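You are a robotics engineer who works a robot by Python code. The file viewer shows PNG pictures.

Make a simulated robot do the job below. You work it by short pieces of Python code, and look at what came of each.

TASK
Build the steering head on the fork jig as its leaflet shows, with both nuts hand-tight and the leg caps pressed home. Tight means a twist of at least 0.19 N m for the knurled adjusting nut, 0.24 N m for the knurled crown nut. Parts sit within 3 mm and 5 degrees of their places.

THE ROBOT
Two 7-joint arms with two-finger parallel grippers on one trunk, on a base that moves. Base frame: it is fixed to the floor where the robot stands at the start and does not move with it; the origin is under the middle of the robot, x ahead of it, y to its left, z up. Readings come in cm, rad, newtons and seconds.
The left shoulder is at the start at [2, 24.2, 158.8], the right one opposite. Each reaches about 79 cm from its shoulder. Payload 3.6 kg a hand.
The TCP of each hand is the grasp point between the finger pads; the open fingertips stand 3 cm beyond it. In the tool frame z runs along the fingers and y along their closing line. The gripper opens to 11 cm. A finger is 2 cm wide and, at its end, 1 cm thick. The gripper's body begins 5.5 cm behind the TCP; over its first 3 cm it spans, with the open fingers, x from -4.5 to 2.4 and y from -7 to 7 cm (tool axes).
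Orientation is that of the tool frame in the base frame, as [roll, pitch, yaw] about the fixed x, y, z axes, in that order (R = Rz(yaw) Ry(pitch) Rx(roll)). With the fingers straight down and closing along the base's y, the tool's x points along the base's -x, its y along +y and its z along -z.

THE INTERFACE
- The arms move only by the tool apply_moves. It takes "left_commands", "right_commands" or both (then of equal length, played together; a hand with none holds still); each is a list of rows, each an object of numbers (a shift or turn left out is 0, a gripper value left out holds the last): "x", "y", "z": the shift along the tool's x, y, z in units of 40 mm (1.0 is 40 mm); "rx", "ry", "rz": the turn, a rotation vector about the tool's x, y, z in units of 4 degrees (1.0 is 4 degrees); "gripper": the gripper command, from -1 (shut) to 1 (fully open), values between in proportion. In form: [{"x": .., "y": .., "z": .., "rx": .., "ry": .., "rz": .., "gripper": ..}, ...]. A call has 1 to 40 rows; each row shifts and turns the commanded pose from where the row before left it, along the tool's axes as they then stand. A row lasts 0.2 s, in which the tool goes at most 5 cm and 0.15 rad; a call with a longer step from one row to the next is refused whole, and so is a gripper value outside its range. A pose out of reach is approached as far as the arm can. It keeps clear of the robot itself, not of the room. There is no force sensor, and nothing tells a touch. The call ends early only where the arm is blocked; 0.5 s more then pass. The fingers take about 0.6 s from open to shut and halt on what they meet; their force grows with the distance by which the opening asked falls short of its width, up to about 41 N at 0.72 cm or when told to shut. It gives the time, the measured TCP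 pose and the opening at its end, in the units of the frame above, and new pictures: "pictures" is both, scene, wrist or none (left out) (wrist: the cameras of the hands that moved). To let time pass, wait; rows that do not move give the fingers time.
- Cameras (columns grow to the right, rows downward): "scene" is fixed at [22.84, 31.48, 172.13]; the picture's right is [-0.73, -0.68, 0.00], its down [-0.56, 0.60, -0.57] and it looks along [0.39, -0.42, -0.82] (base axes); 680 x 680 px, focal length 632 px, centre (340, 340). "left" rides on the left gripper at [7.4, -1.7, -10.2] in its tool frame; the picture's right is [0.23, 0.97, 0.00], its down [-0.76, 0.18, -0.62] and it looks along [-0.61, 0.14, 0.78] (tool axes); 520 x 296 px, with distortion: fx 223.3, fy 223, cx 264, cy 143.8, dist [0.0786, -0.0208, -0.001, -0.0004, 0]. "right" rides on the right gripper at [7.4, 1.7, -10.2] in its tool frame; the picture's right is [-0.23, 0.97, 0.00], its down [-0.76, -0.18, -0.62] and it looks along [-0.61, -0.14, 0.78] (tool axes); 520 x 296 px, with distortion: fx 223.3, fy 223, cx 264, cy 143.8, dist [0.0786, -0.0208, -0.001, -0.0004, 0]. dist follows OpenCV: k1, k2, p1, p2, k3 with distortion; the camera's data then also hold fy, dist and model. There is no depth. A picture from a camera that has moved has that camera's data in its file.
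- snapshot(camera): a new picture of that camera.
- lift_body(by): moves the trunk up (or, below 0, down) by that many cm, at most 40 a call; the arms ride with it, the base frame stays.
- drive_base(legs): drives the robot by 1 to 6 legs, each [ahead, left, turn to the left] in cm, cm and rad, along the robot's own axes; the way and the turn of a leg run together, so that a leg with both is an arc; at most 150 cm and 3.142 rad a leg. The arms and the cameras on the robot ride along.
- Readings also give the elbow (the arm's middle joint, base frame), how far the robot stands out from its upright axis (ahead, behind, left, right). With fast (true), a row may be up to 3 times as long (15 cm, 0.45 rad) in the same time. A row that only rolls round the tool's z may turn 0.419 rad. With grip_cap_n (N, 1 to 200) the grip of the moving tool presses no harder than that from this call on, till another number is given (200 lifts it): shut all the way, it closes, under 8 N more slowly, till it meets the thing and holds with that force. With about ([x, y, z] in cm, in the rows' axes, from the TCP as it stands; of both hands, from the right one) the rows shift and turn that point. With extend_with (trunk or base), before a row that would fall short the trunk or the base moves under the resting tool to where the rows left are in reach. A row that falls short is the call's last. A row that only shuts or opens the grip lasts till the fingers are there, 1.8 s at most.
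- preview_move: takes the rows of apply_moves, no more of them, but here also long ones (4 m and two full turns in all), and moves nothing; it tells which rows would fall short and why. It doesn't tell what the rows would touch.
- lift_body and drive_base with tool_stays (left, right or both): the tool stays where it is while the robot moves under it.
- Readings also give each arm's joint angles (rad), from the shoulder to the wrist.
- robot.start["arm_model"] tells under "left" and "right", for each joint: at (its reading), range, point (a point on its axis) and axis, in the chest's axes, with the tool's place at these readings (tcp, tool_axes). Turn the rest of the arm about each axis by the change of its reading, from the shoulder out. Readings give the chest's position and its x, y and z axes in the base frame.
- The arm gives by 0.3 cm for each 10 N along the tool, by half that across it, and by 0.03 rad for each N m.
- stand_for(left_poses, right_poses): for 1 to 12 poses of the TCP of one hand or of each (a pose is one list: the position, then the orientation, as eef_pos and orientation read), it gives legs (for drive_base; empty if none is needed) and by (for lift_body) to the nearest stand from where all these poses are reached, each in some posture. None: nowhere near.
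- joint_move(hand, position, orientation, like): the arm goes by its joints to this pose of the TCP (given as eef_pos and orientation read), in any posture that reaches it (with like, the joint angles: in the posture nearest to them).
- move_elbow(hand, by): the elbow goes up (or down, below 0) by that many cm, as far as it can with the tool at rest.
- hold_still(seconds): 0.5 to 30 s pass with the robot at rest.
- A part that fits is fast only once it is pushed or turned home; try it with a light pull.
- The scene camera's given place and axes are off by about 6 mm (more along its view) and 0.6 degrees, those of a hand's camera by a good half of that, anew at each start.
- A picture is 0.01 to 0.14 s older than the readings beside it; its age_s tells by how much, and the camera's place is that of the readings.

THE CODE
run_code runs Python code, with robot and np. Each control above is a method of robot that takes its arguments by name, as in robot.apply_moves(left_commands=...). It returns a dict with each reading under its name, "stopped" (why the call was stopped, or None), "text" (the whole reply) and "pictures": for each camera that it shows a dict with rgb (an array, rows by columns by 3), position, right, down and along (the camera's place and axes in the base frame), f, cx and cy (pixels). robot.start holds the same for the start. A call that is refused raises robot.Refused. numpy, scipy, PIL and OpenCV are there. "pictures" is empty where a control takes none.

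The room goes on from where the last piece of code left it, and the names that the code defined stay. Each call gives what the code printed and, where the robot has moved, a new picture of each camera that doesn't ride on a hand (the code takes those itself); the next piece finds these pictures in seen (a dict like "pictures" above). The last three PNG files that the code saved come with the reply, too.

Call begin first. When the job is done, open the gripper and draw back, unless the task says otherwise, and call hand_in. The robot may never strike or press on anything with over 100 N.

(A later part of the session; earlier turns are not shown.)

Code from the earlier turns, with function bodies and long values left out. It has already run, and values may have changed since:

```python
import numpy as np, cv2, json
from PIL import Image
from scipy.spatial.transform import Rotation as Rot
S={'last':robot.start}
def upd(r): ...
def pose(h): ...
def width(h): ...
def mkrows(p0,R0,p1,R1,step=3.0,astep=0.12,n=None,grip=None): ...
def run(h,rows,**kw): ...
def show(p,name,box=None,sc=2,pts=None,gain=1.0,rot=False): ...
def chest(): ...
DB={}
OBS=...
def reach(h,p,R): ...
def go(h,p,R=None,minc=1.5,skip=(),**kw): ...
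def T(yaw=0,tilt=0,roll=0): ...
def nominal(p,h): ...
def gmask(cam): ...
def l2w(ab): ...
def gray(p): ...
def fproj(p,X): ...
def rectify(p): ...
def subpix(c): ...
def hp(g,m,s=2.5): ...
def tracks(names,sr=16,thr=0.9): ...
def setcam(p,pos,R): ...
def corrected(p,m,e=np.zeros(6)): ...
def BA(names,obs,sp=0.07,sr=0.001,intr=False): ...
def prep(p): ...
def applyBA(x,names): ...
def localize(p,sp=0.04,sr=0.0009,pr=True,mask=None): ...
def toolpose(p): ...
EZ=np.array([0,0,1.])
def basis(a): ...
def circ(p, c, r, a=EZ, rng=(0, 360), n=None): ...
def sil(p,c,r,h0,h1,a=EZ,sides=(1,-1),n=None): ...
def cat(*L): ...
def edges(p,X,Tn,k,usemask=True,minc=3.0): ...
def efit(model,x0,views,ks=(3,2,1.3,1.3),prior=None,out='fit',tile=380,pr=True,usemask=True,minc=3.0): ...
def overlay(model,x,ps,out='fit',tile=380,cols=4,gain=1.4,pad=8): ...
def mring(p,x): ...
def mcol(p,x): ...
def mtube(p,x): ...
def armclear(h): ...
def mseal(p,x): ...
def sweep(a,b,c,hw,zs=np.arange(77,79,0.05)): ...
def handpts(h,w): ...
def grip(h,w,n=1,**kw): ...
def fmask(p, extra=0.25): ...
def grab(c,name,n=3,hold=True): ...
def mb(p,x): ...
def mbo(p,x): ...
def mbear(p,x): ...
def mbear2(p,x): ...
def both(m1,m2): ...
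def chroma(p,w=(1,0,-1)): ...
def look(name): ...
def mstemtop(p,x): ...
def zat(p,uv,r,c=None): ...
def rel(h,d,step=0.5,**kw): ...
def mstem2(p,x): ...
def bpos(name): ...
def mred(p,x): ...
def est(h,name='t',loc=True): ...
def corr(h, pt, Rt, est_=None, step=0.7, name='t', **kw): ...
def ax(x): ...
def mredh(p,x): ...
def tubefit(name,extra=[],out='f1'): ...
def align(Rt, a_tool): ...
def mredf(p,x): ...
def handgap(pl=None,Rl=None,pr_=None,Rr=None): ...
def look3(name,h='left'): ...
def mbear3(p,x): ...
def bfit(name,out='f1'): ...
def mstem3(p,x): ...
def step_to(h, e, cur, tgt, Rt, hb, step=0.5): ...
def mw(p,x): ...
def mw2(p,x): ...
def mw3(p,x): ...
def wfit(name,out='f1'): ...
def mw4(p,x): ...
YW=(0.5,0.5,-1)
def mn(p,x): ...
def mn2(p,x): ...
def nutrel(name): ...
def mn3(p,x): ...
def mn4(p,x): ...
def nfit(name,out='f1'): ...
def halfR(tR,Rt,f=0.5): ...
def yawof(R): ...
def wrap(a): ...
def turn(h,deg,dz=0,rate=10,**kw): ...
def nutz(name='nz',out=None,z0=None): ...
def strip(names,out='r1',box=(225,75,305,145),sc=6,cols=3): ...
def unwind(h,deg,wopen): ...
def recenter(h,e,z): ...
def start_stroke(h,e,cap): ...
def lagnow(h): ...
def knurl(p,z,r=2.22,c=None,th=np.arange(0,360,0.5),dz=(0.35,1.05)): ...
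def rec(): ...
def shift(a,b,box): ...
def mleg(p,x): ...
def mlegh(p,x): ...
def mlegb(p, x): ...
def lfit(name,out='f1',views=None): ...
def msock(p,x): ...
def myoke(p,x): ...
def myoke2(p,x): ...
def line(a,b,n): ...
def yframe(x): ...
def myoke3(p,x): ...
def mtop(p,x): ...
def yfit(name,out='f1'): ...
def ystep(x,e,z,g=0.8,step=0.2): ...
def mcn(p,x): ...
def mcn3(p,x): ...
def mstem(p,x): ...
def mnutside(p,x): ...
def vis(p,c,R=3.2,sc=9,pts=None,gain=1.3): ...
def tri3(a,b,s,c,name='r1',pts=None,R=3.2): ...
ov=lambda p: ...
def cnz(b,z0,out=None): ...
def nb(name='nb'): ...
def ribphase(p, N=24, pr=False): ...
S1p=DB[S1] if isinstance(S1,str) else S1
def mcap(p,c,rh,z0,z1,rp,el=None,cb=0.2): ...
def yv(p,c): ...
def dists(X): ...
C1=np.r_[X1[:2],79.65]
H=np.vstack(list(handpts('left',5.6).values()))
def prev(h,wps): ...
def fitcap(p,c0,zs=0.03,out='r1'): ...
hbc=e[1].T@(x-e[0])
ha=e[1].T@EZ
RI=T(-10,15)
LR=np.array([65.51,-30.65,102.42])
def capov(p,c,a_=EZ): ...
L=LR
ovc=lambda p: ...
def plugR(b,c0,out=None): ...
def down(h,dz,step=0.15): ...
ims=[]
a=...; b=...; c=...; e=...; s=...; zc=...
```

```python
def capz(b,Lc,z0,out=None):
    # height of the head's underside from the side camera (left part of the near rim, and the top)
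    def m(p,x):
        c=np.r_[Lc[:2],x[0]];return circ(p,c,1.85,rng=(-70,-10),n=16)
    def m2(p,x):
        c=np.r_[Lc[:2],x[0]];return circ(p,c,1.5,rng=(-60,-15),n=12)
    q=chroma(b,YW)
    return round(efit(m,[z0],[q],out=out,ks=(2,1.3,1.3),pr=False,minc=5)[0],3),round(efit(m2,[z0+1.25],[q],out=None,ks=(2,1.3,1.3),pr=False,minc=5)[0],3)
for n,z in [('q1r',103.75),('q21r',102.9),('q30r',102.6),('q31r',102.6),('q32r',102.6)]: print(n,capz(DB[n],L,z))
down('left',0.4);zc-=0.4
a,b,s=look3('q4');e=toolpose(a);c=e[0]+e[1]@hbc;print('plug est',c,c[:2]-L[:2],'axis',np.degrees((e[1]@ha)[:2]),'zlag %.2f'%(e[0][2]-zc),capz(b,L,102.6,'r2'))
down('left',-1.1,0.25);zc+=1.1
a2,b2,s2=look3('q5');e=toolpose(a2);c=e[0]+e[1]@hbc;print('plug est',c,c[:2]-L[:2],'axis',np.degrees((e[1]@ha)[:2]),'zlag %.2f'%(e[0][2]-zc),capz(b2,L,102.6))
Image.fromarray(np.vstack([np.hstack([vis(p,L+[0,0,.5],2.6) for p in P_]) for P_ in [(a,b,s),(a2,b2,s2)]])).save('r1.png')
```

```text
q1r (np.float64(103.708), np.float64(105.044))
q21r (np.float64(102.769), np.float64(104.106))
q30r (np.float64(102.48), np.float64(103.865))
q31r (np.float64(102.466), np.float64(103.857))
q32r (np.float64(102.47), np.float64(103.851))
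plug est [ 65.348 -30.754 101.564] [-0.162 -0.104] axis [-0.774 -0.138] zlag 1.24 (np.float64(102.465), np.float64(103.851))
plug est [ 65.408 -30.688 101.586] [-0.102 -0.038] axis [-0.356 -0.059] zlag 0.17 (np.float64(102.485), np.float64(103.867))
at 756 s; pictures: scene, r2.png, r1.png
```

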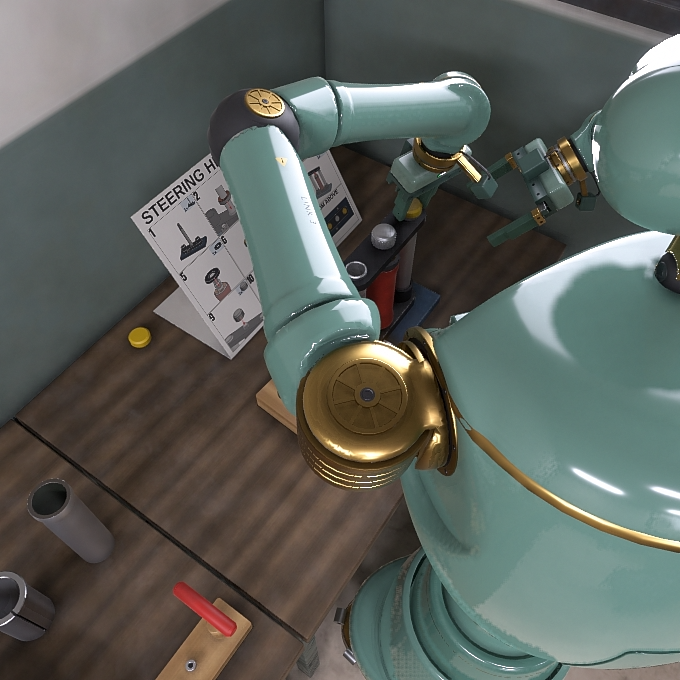

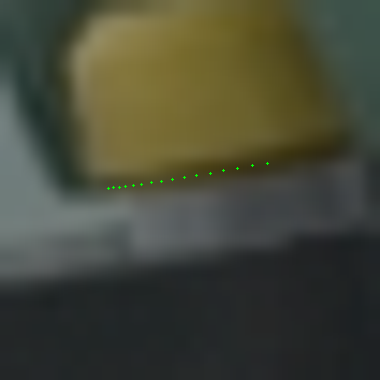

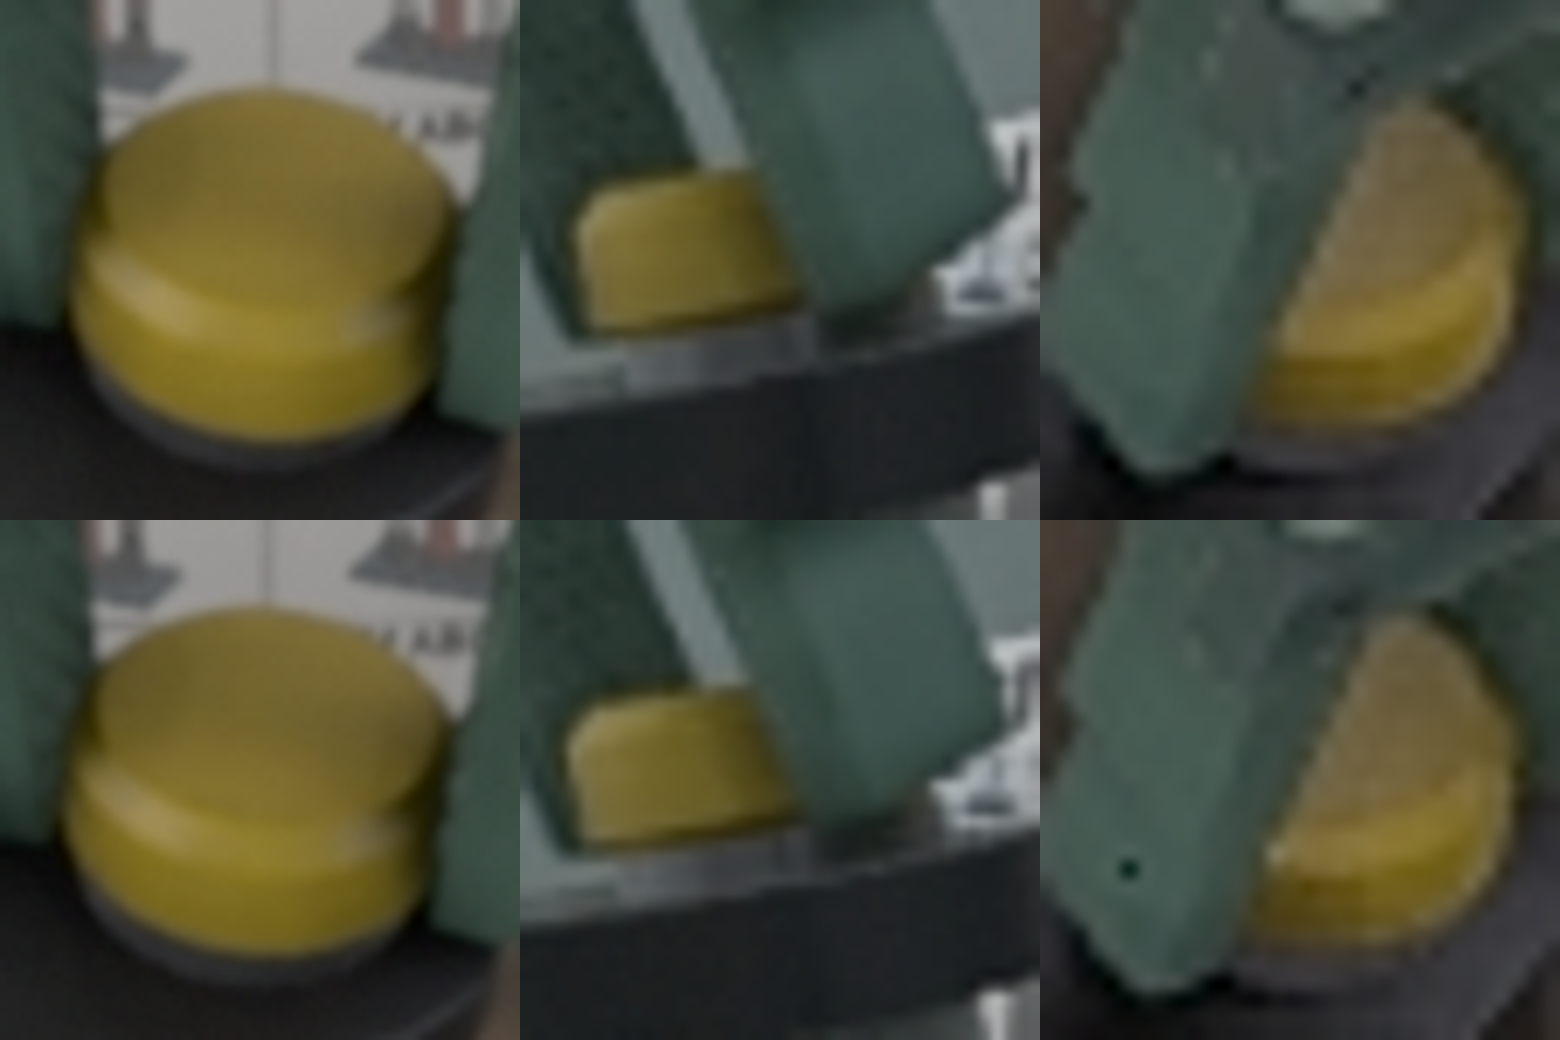

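```python
grip('left',4.4)
grip('left',0,grip_cap_n=2)
upd(robot.hold_still(seconds=0.7));print(width('left'))
ims=[]
for dz in (0.35,0.35):
    down('left',-dz,0.12)
    a,b,s=look3('q6');e=toolpose(a);c=e[0]+e[1]@hbc;print('plug est if it rode along',c,'w',width('left'),'head',capz(b,L,102.6))
    ims.append(np.hstack([vis(p,L+[0,0,.7],3) for p in (a,b,s)]))
Image.fromarray(np.vstack(ims)).save('r1.png')
```

```text
grip 4.39
grip 3.7
3.7
plug est if it rode along [ 65.503 -30.736 101.557] w 3.7 head (np.float64(102.645), np.float64(104.04))
plug est if it rode along [ 65.439 -30.793 102.079] w 3.68 head (np.float64(102.49), np.float64(103.85))
at 762 s; pictures: scene, r1.png
```

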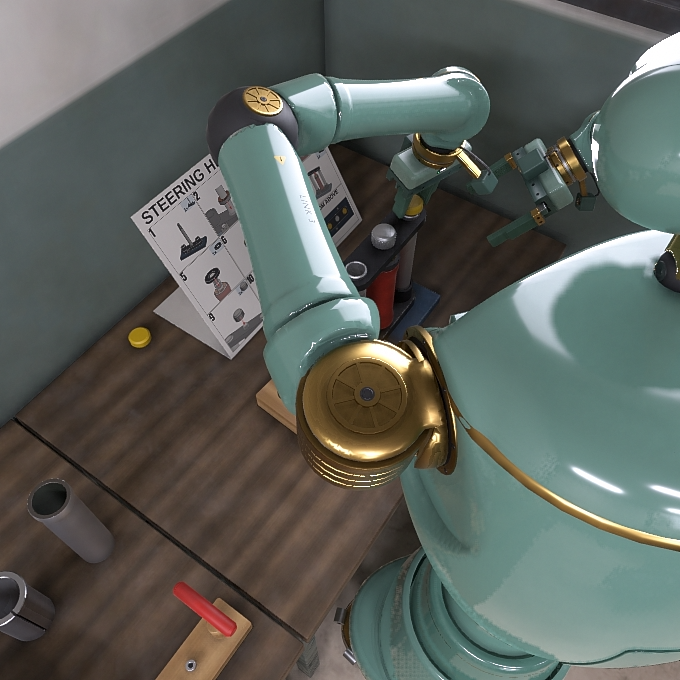

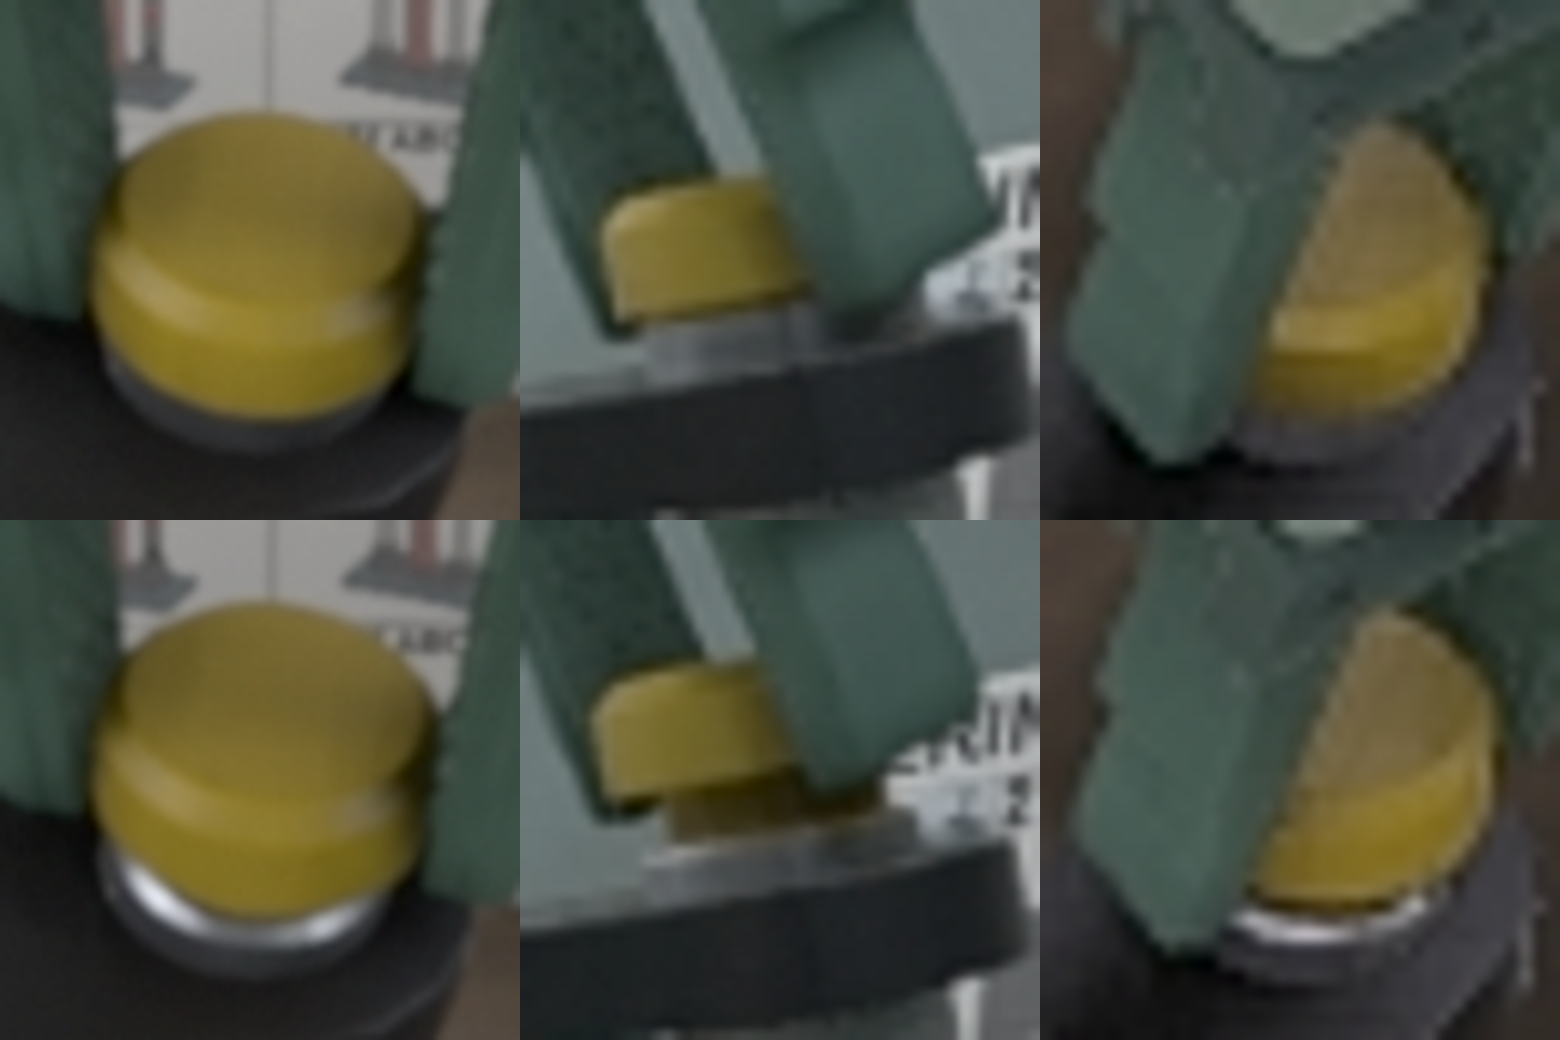

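```python
grip('left',0,grip_cap_n=36)
def probe(name,z0):
    b=grab('right',name);localize(b,pr=False);return b,capz(b,L,z0)
b,(z,zt)=probe('q7',103.05);print(z,zt);zcmd=z;log=[]
for i in range(11):
    down('left',0.1);zcmd-=0.1
    b,(z,zt)=probe('q8%d'%i,max(102.48,z-0.1));print('cmd %.2f head %.3f top %.3f lag %.2f'%(zcmd,z,zt,z-zcmd),pose('left')[0])
    log.append(b)
Image.fromarray(np.vstack([np.hstack([vis(p,L+[0,0,.5],2.6) for p in log[k:k+3]]) for k in (2,5,8)])).save('r1.png')
```

```text
grip 3.65
103.118 104.485
cmd 103.02 head 103.088 top 104.436 lag 0.07 [ 64.81 -30.66 105.93]
cmd 102.92 head 102.975 top 104.304 lag 0.06 [ 64.78 -30.66 105.9 ]
cmd 102.82 head 102.891 top 104.246 lag 0.07 [ 64.91 -30.64 105.65]
cmd 102.72 head 102.807 top 104.169 lag 0.09 [ 64.79 -30.73 105.67]
cmd 102.62 head 102.663 top 104.009 lag 0.04 [ 64.82 -30.67 105.5 ]
cmd 102.52 head 102.586 top 103.952 lag 0.07 [ 64.8  -30.73 105.45]
cmd 102.42 head 102.476 top 103.881 lag 0.06 [ 64.8  -30.68 105.29]
cmd 102.32 head 102.466 top 103.853 lag 0.15 [ 64.88 -30.66 105.39]
cmd 102.22 head 102.461 top 103.852 lag 0.24 [ 64.87 -30.66 105.39]
cmd 102.12 head 102.454 top 103.839 lag 0.34 [ 64.87 -30.66 105.39]
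cmd 102.02 head 102.451 top 103.838 lag 0.43 [ 64.87 -30.66 105.39]
at 774 s; pictures: scene, r1.png
```

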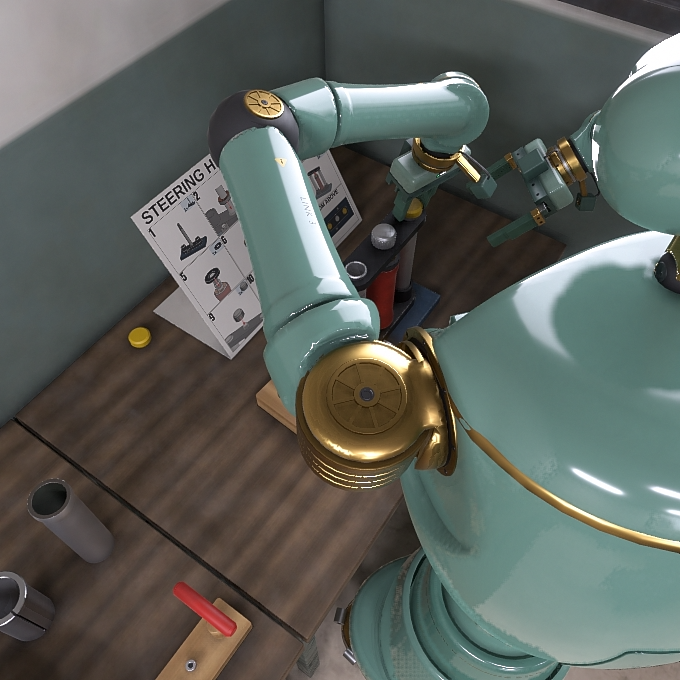

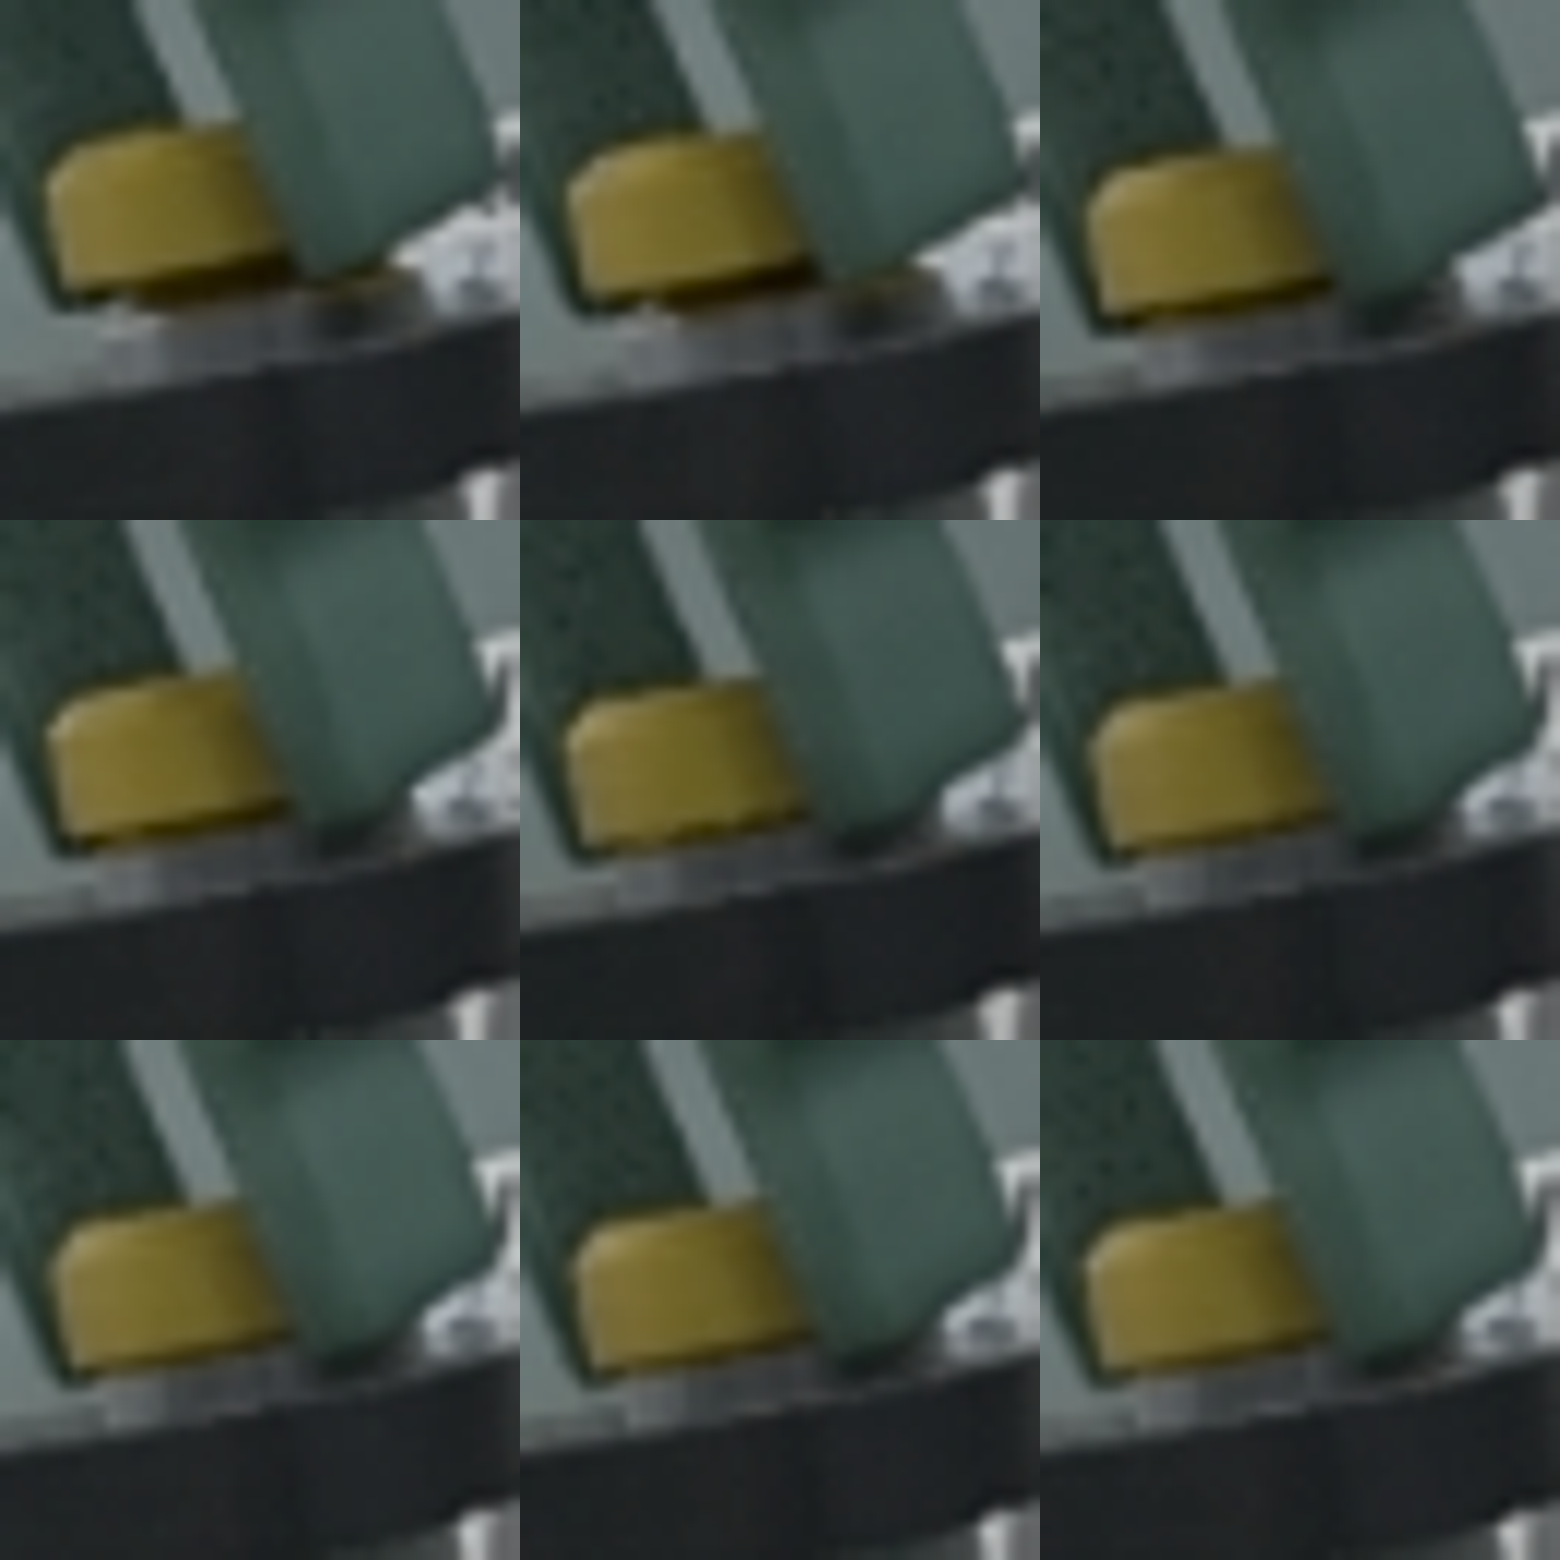

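```python
def prof(b,Lc,ang=(-65,-15),zs=np.arange(101.7,104.2,0.02),r=1.7):
    # colour along the height on the side of the leg that faces the side camera
    out=[]
    for z in zs:
        X=circ(b,np.r_[Lc[:2],z],r,rng=ang,n=24)[0];uv=fproj(b,X).astype(np.float32)
        out.append(cv2.remap(b['rgb'].astype(np.float32),uv[None,:,0],uv[None,:,1],cv2.INTER_CUBIC)[0].mean(0))
    return np.array(out)
def profimg(bs,Lc,name,**kw):
    cols=[np.repeat(np.repeat(prof(b,Lc,**kw)[::-1,None,:],90,1),6,0) for b in bs]
    im=np.clip(255*(np.clip(np.hstack([np.pad(c,((0,0),(0,6),(0,0))) for c in cols]),0,255)/255)**(1/1.5),0,255).astype(np.uint8).copy()
    for z in (102,102.25,102.5,102.75,103):
        y=int((104.19-z)/0.02*6);cv2.line(im,(0,y),(12,y),(255,0,0),1);cv2.putText(im,str(z),(14,y+4),0,0.4,(255,0,0))
    Image.fromarray(im).save(name+'.png')
down('left',-0.3);zcmd+=0.3
log2=[]
for i in range(10):
    down('left',-0.05);zcmd+=0.05
    b,(z,zt)=probe('q9%d'%i,max(102.47,z));print('cmd %.2f head %.3f top %.3f lag %.2f'%(zcmd,z,zt,z-zcmd))
    log2.append(b)
    if z>102.6: break
profimg(log[4:8]+log2,L,'r1')
Image.fromarray(np.hstack([vis(p,L+[0,0,.5],2.6) for p in log2[-3:]])).save('r2.png')
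```

```text
cmd 102.37 head 102.459 top 103.835 lag 0.09
cmd 102.42 head 102.461 top 103.837 lag 0.04
cmd 102.47 head 102.457 top 103.845 lag -0.01
cmd 102.52 head 102.491 top 103.882 lag -0.03
cmd 102.57 head 102.491 top 103.875 lag -0.08
cmd 102.62 head 102.499 top 103.891 lag -0.12
cmd 102.67 head 102.533 top 103.924 lag -0.14
cmd 102.72 head 102.617 top 104.010 lag -0.10
at 781 s; pictures: scene, r1.png, r2.png
```

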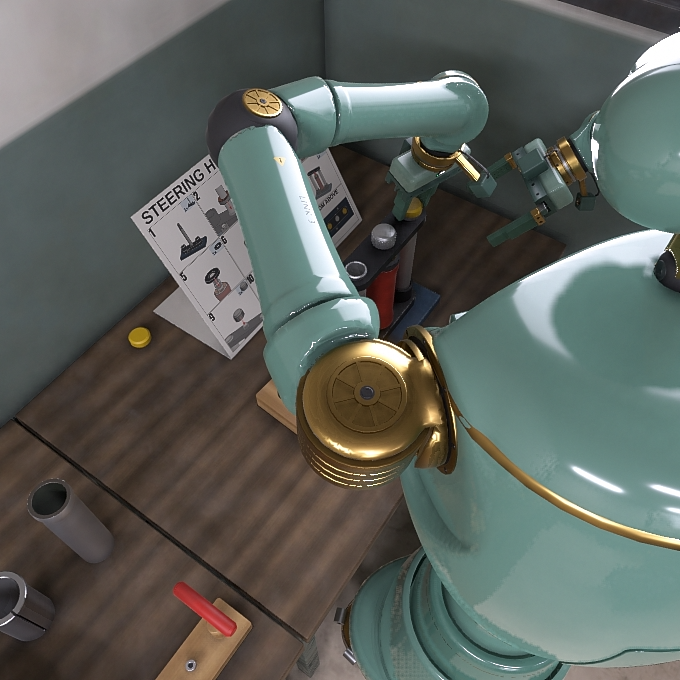

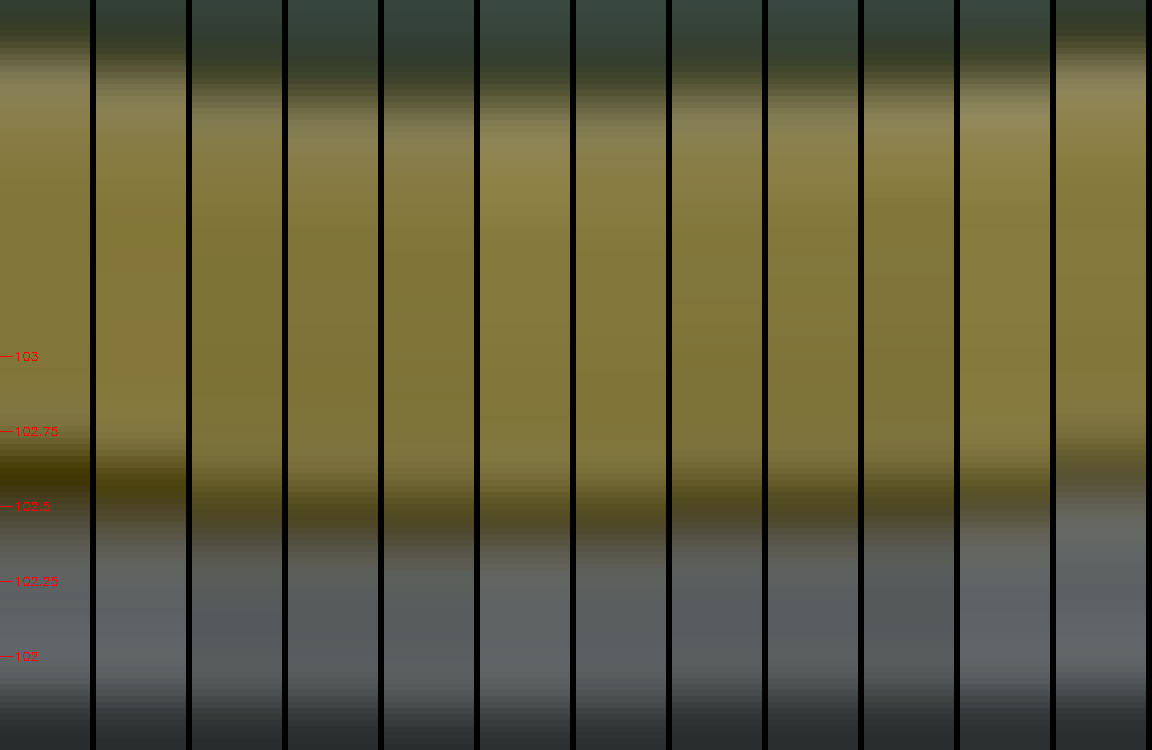

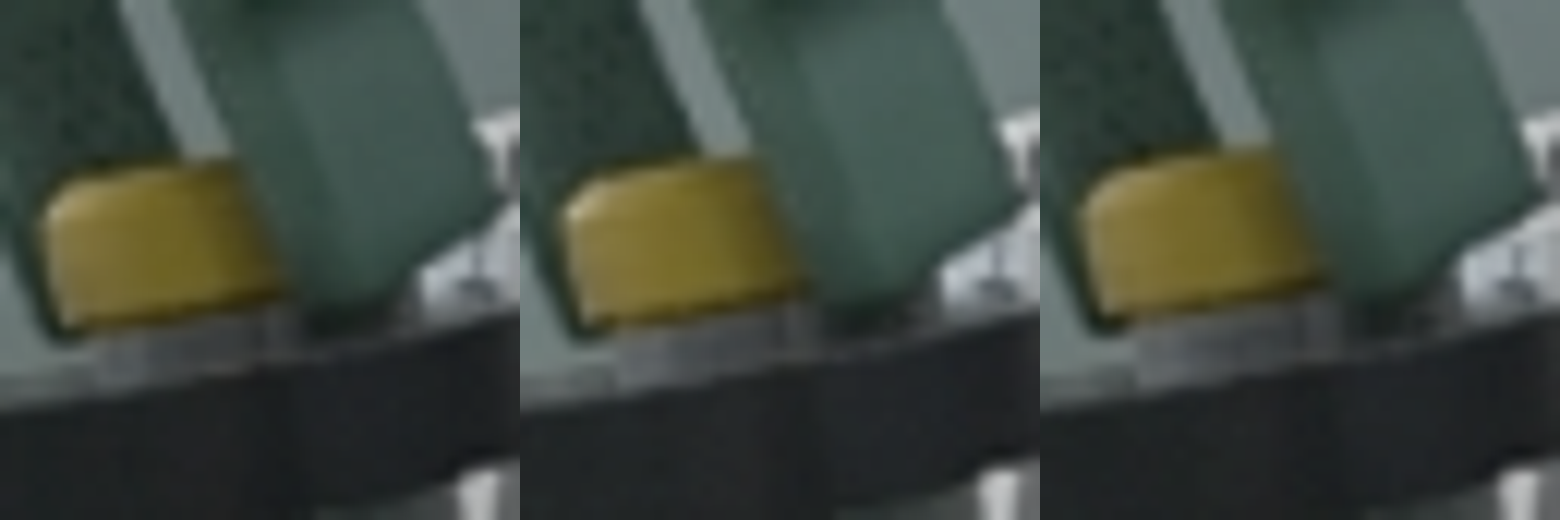

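```python
down('left',1.4,0.15);zcmd-=1.4
upd(robot.hold_still(seconds=0.7))
b,(z,zt)=probe('qa',102.47);print('cmd %.2f head %.3f top %.3f lag %.2f'%(zcmd,z,zt,z-zcmd))
down('left',-0.95,0.2);zcmd+=0.95
b,(z,zt)=probe('qb',102.47);print('cmd %.2f head %.3f top %.3f lag %.2f'%(zcmd,z,zt,z-zcmd))
grip('left',5.2)
rel('left',-RI@[0,0,5],1.0)
a,b,s=look3('qc');print(capz(b,L,102.47))
tri3(a,b,s,L+[0,0,0.6],'r1',R=3.2)
print(shift(S1p,s,(425,283,447,305)))
```

```text
cmd 101.32 head 102.474 top 103.859 lag 1.16
cmd 102.27 head 102.466 top 103.853 lag 0.20
grip 5.22
left moved [-1.37  0.46  4.72] asked [-1.274  0.225  4.83 ] now [ 63.4  -30.23 109.9 ] drot [0. 0. 0.] w 5.22
(np.float64(102.48), np.float64(103.834))
(array([-0.01, -0.05]), 0.93)
at 789 s; pictures: scene, r1.png
```

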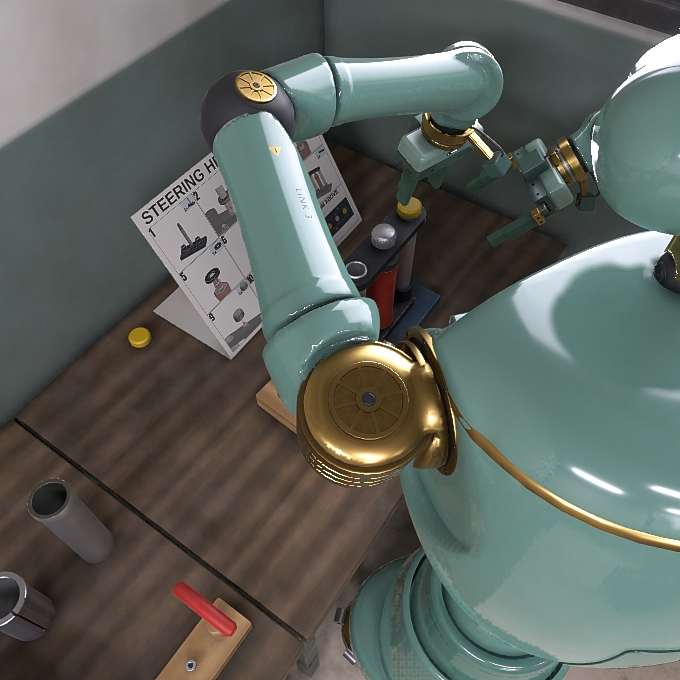

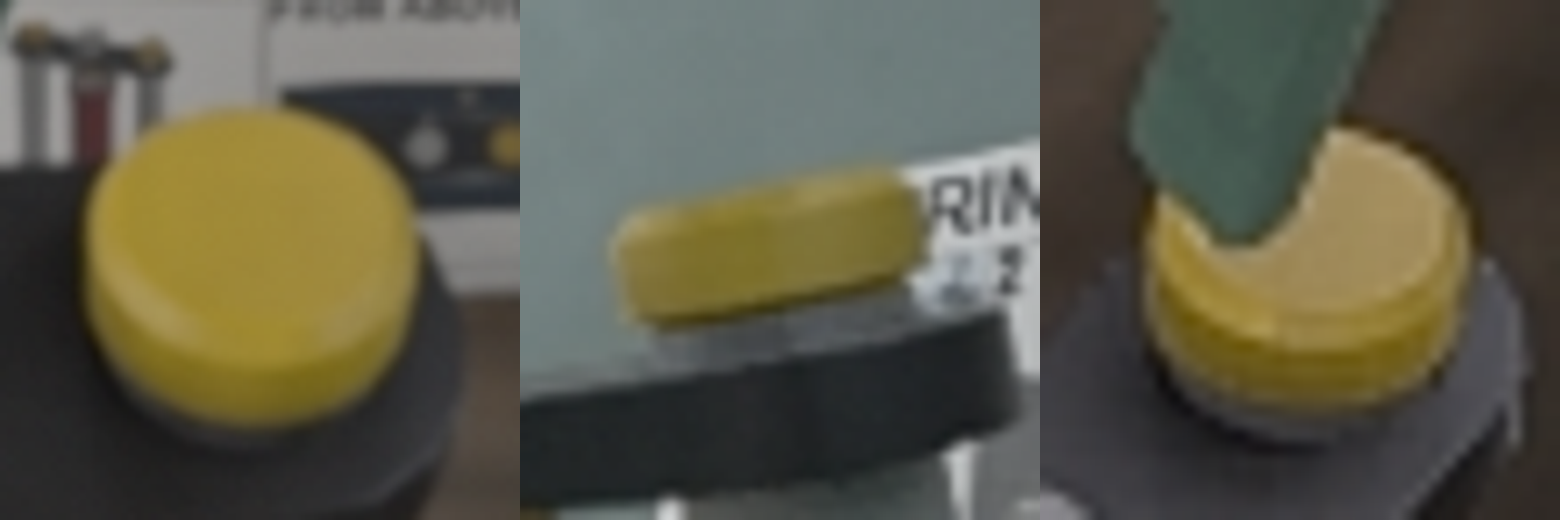

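```python
OBS['capR']=('c',LR[0],LR[1],1.95,103.9);del OBS['cap1']
go('left',[63,-28,114],RI,step=2.5)
go('left',[68,0,113],T(-20,20),step=3.5);armclear('left')
RG=T(-38,40)
grip('left',5.5)
go('left',[82,16,96],RG,step=3);armclear('left')
P=C1-RG@[0,0,2.55]
for back in (8,6,4,2,0):
    d=dists(H@RG.T+P-RG@[0,0,back]);print(back,{k:round(d[k],1) for k in ('leaf','leafthin','wallB','table','ntube')})
go('left',P-RG@[0,0,7],RG,step=2);armclear('left')
p=grab('left','r0');localize(p);e=toolpose(p)
x=fitcap(p,np.r_[C1[:2],78.05],zs=0.01);print('head centre in tool',e[1].T@(x+[0,0,1.6]-e[0]),e[0],S['last']['left_joint angles'])
show(p,'r2',None,2.5,None,1.2,True)
```

```text
left at [ 63.12 -28.22 114.2 ] err [ 0.12 -0.22  0.2 ] rot err [-0.06 -0.17 -0.18] w 5.22
left at [ 67.79  -0.17 112.89] err [-0.21 -0.17 -0.11] rot err [0.07 0.1  0.15] w 5.22
arm left {}
grip 5.5
left at [82.01 15.79 96.02] err [ 0.01 -0.21  0.02] rot err [ 0.3  -0.01  0.07] w 5.5
arm left {}
8 {'leaf': np.float64(6.3), 'leafthin': np.float64(6.8), 'wallB': np.float64(6.2), 'table': np.float64(6.7), 'ntube': np.float64(9.3)}
6 {'leaf': np.float64(5.3), 'leafthin': np.float64(5.4), 'wallB': np.float64(5.3), 'table': np.float64(5.2), 'ntube': np.float64(10.0)}
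4 {'leaf': np.float64(4.2), 'leafthin': np.float64(4.2), 'wallB': np.float64(4.4), 'table': np.float64(3.6), 'ntube': np.float64(10.7)}
2 {'leaf': np.float64(3.3), 'leafthin': np.float64(3.5), 'wallB': np.float64(3.5), 'table': np.float64(2.1), 'ntube': np.float64(11.7)}
0 {'leaf': np.float64(2.3), 'leafthin': np.float64(3.4), 'wallB': np.float64(2.6), 'table': np.float64(0.6), 'ntube': np.float64(12.8)}
left at [89.4  11.08 87.08] err [0.125 0.104 0.114] rot err [-0.12 -0.19 -0.11] w 5.5
arm left {}
loc 8 rms 0.25 [-0.048 -0.021  0.04 ] [-0.023  0.003  0.009]
fit [94.099  7.29  78.035] sd [0.039 0.026 0.029] res [(56, 0.16)]
head centre in tool [ 0.127 -0.063  9.676] [89.288 11.124 87.105] [1.422, 1.264, -2.14, 1.459, 0.899, -0.119, 0.819]
at 799 s; pictures: scene, r1.png, r2.png
```

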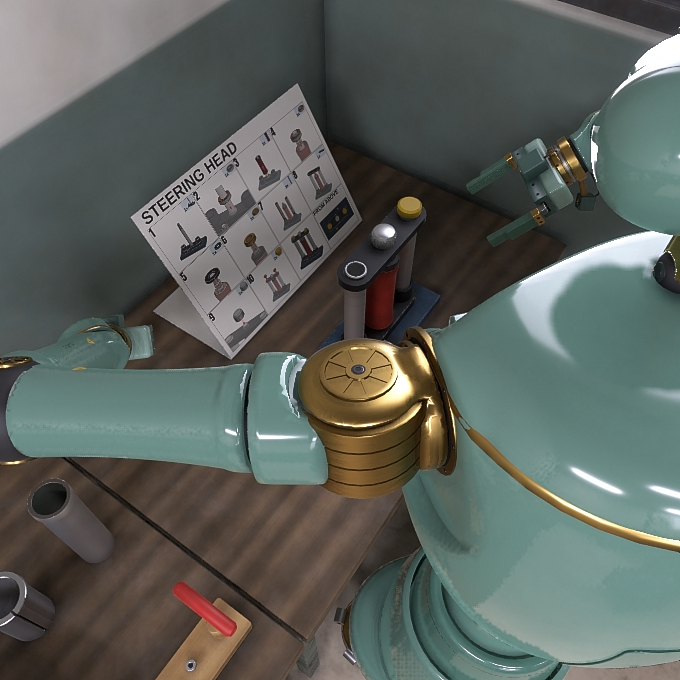

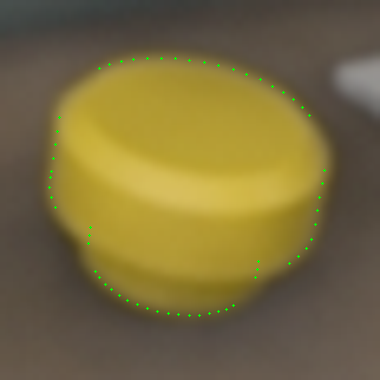

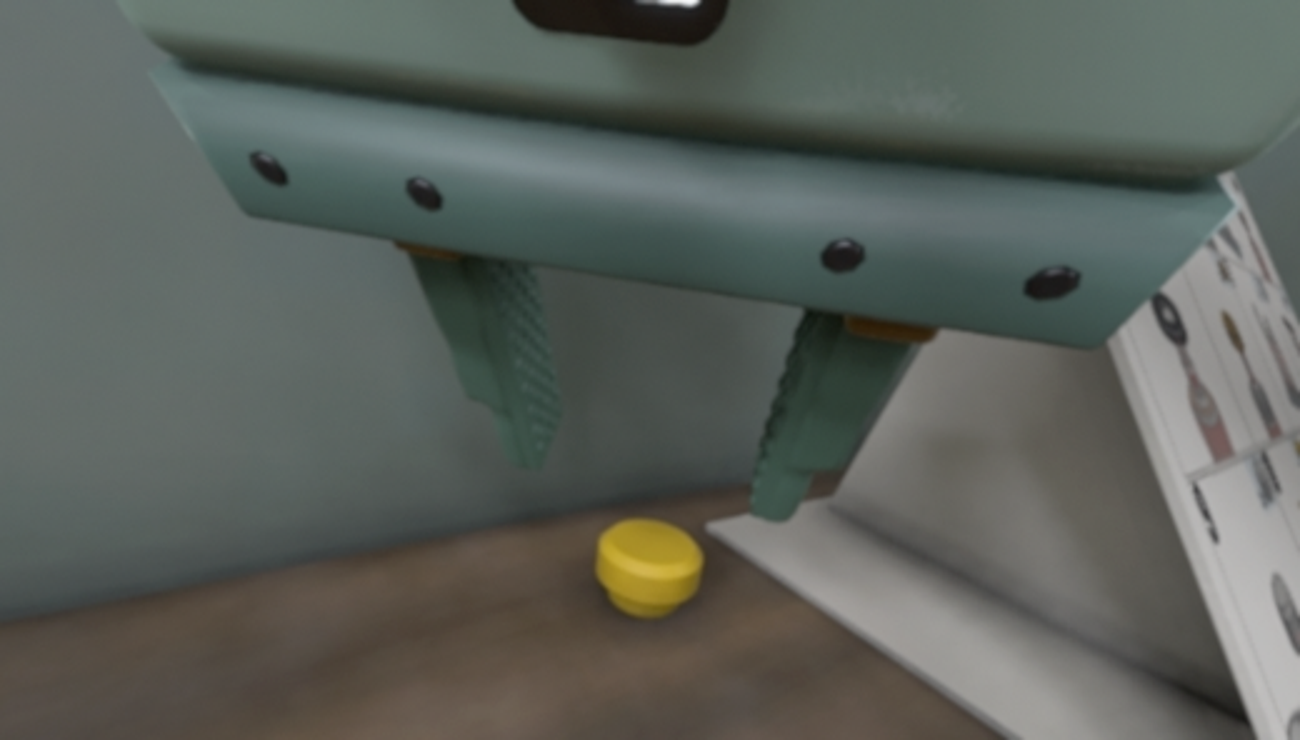

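```python
hc=x+[0,0,1.6];HT=np.array([0.05,0.05,2.55])
tgt=hc-RG@HT
print(reach('left',tgt,RG))
run('left',mkrows(e[0],e[1],tgt-RG@[0,0,2.5],RG,0.8));armclear('left');print(S['last']['left_joint angles'],S['last']['left_elbow'])
p=grab('left','r1');localize(p);e=toolpose(p)
x=fitcap(p,np.r_[C1[:2],78.05],zs=0.01,out=None);print('head centre in tool',e[1].T@(x+[0,0,1.6]-e[0]),e[0])
hc=x+[0,0,1.6];tgt=hc-RG@HT
run('left',mkrows(e[0],e[1],tgt,RG,0.5));armclear('left');print(S['last']['left_joint angles'],S['last']['left_elbow'])
p=grab('left','r2');localize(p);e=toolpose(p)
x=fitcap(p,np.r_[C1[:2],78.05],zs=0.01);print('head centre in tool',e[1].T@(x+[0,0,1.6]-e[0]),e[0],np.degrees(Rot.from_matrix(e[1]@RG.T).as_rotvec()))
show(p,'r2',None,2.5,None,1.2,True)
```

```text
True
arm left {}
[1.321, 1.1, -2.128, 1.248, 0.902, -0.017, 0.836] [65.11, 26.49, 119.47]
loc: too few 0
fit [94.147  7.227 78.022] sd [0.032 0.021 0.019] res [(56, 0.19)]
head centre in tool [-0.066  0.044  5.023] [91.524  9.216 83.417]
arm left {}
[1.351, 0.967, -2.286, 1.094, 0.923, 0.099, 0.895] [66.54, 22.77, 118.73]
loc: too few 0
fit [94.249  7.254 77.993] sd [0.027 0.018 0.015] res [(58, 0.19)]
head centre in tool [0.141 0.073 2.646] [92.962  8.178 81.718] [-0.059  0.371  0.062]
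at 803 s; pictures: scene, r1.png, r2.png
```

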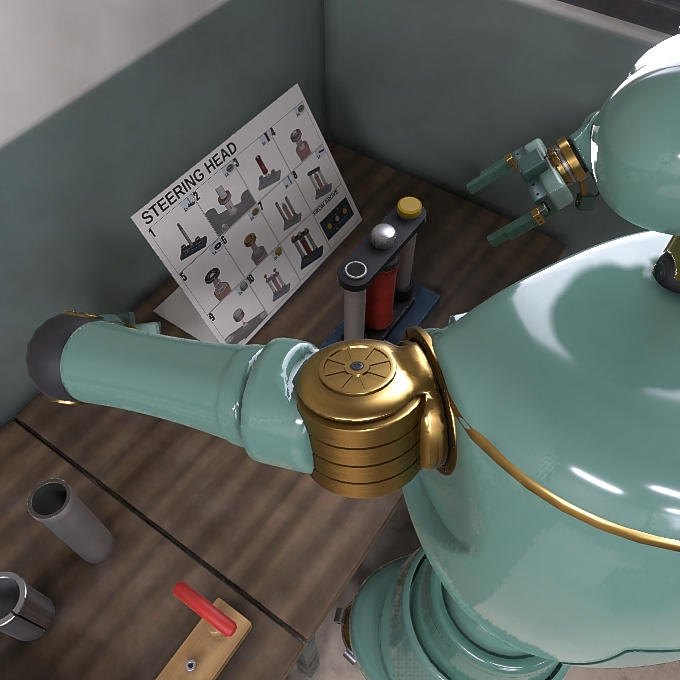

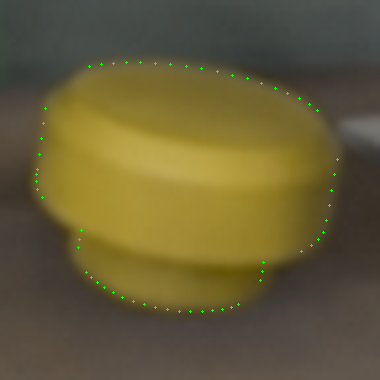

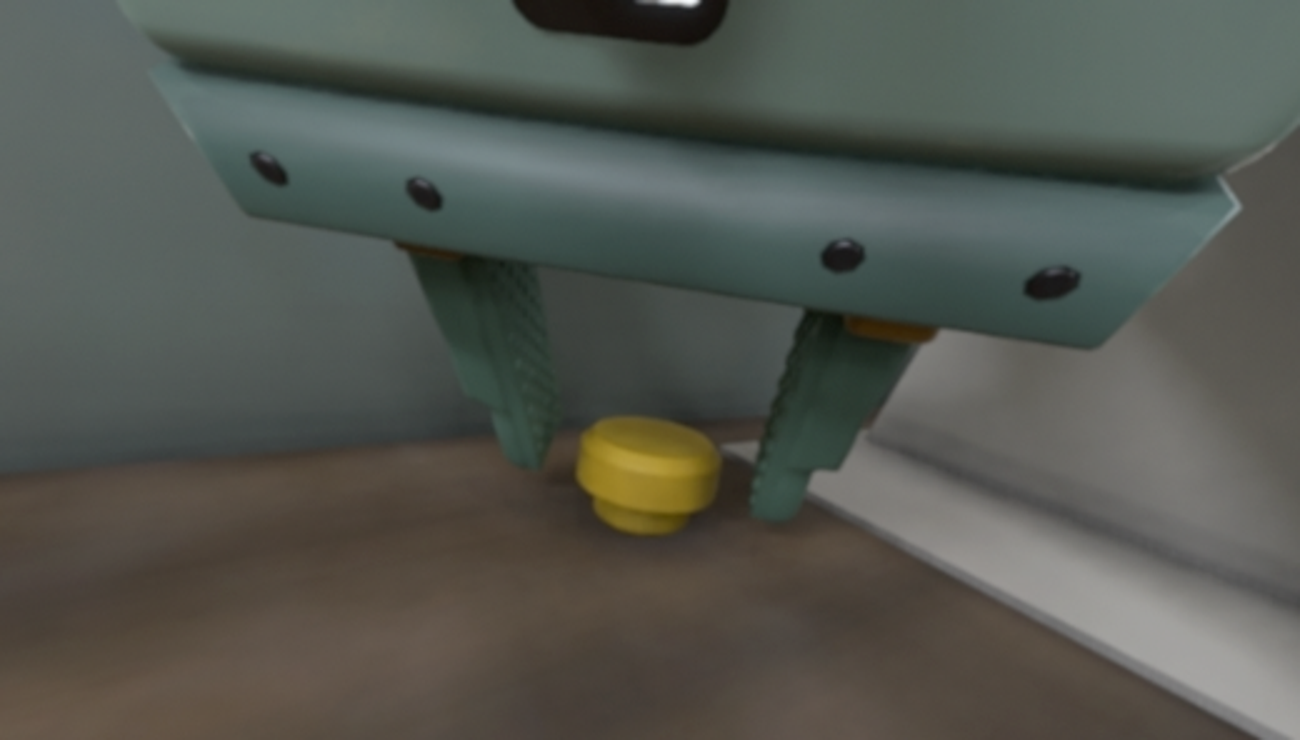

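```python
run('left',[dict(z=0.15/4)])
grip('left',4.4)
grip('left',0,grip_cap_n=25)
p=grab('left','r3');e=toolpose(p)
x=fitcap(p,np.r_[94.2,7.25,78.05],zs=0.01,out='r1');hbc=e[1].T@(x-e[0]);ha=e[1].T@EZ;print('plug underside in tool',hbc,'head',hbc+1.6*ha,'axis',ha)
rel('left',-RG@[0,0,2.0]+[0,0,0.5],0.5)
p=grab('left','r4')
strip(['r2','r3','r4'],'r2',box=(220,70,300,155))
```

```text
grip 4.35
grip 3.65
fit [94.002  7.212 77.988] sd [0.033 0.024 0.017] res [(38, 0.13)]
plug underside in tool [1.129 0.047 3.616] head [0.109 0.036 2.384] axis [-0.638 -0.007 -0.77 ]
left moved [-0.87  0.91  2.11] asked [-1.013  0.791  2.032] now [91.92  8.85 83.61] drot [ 0.03 -0.03  0.04] w 3.66
at 807 s; pictures: scene, r1.png, r2.png
```

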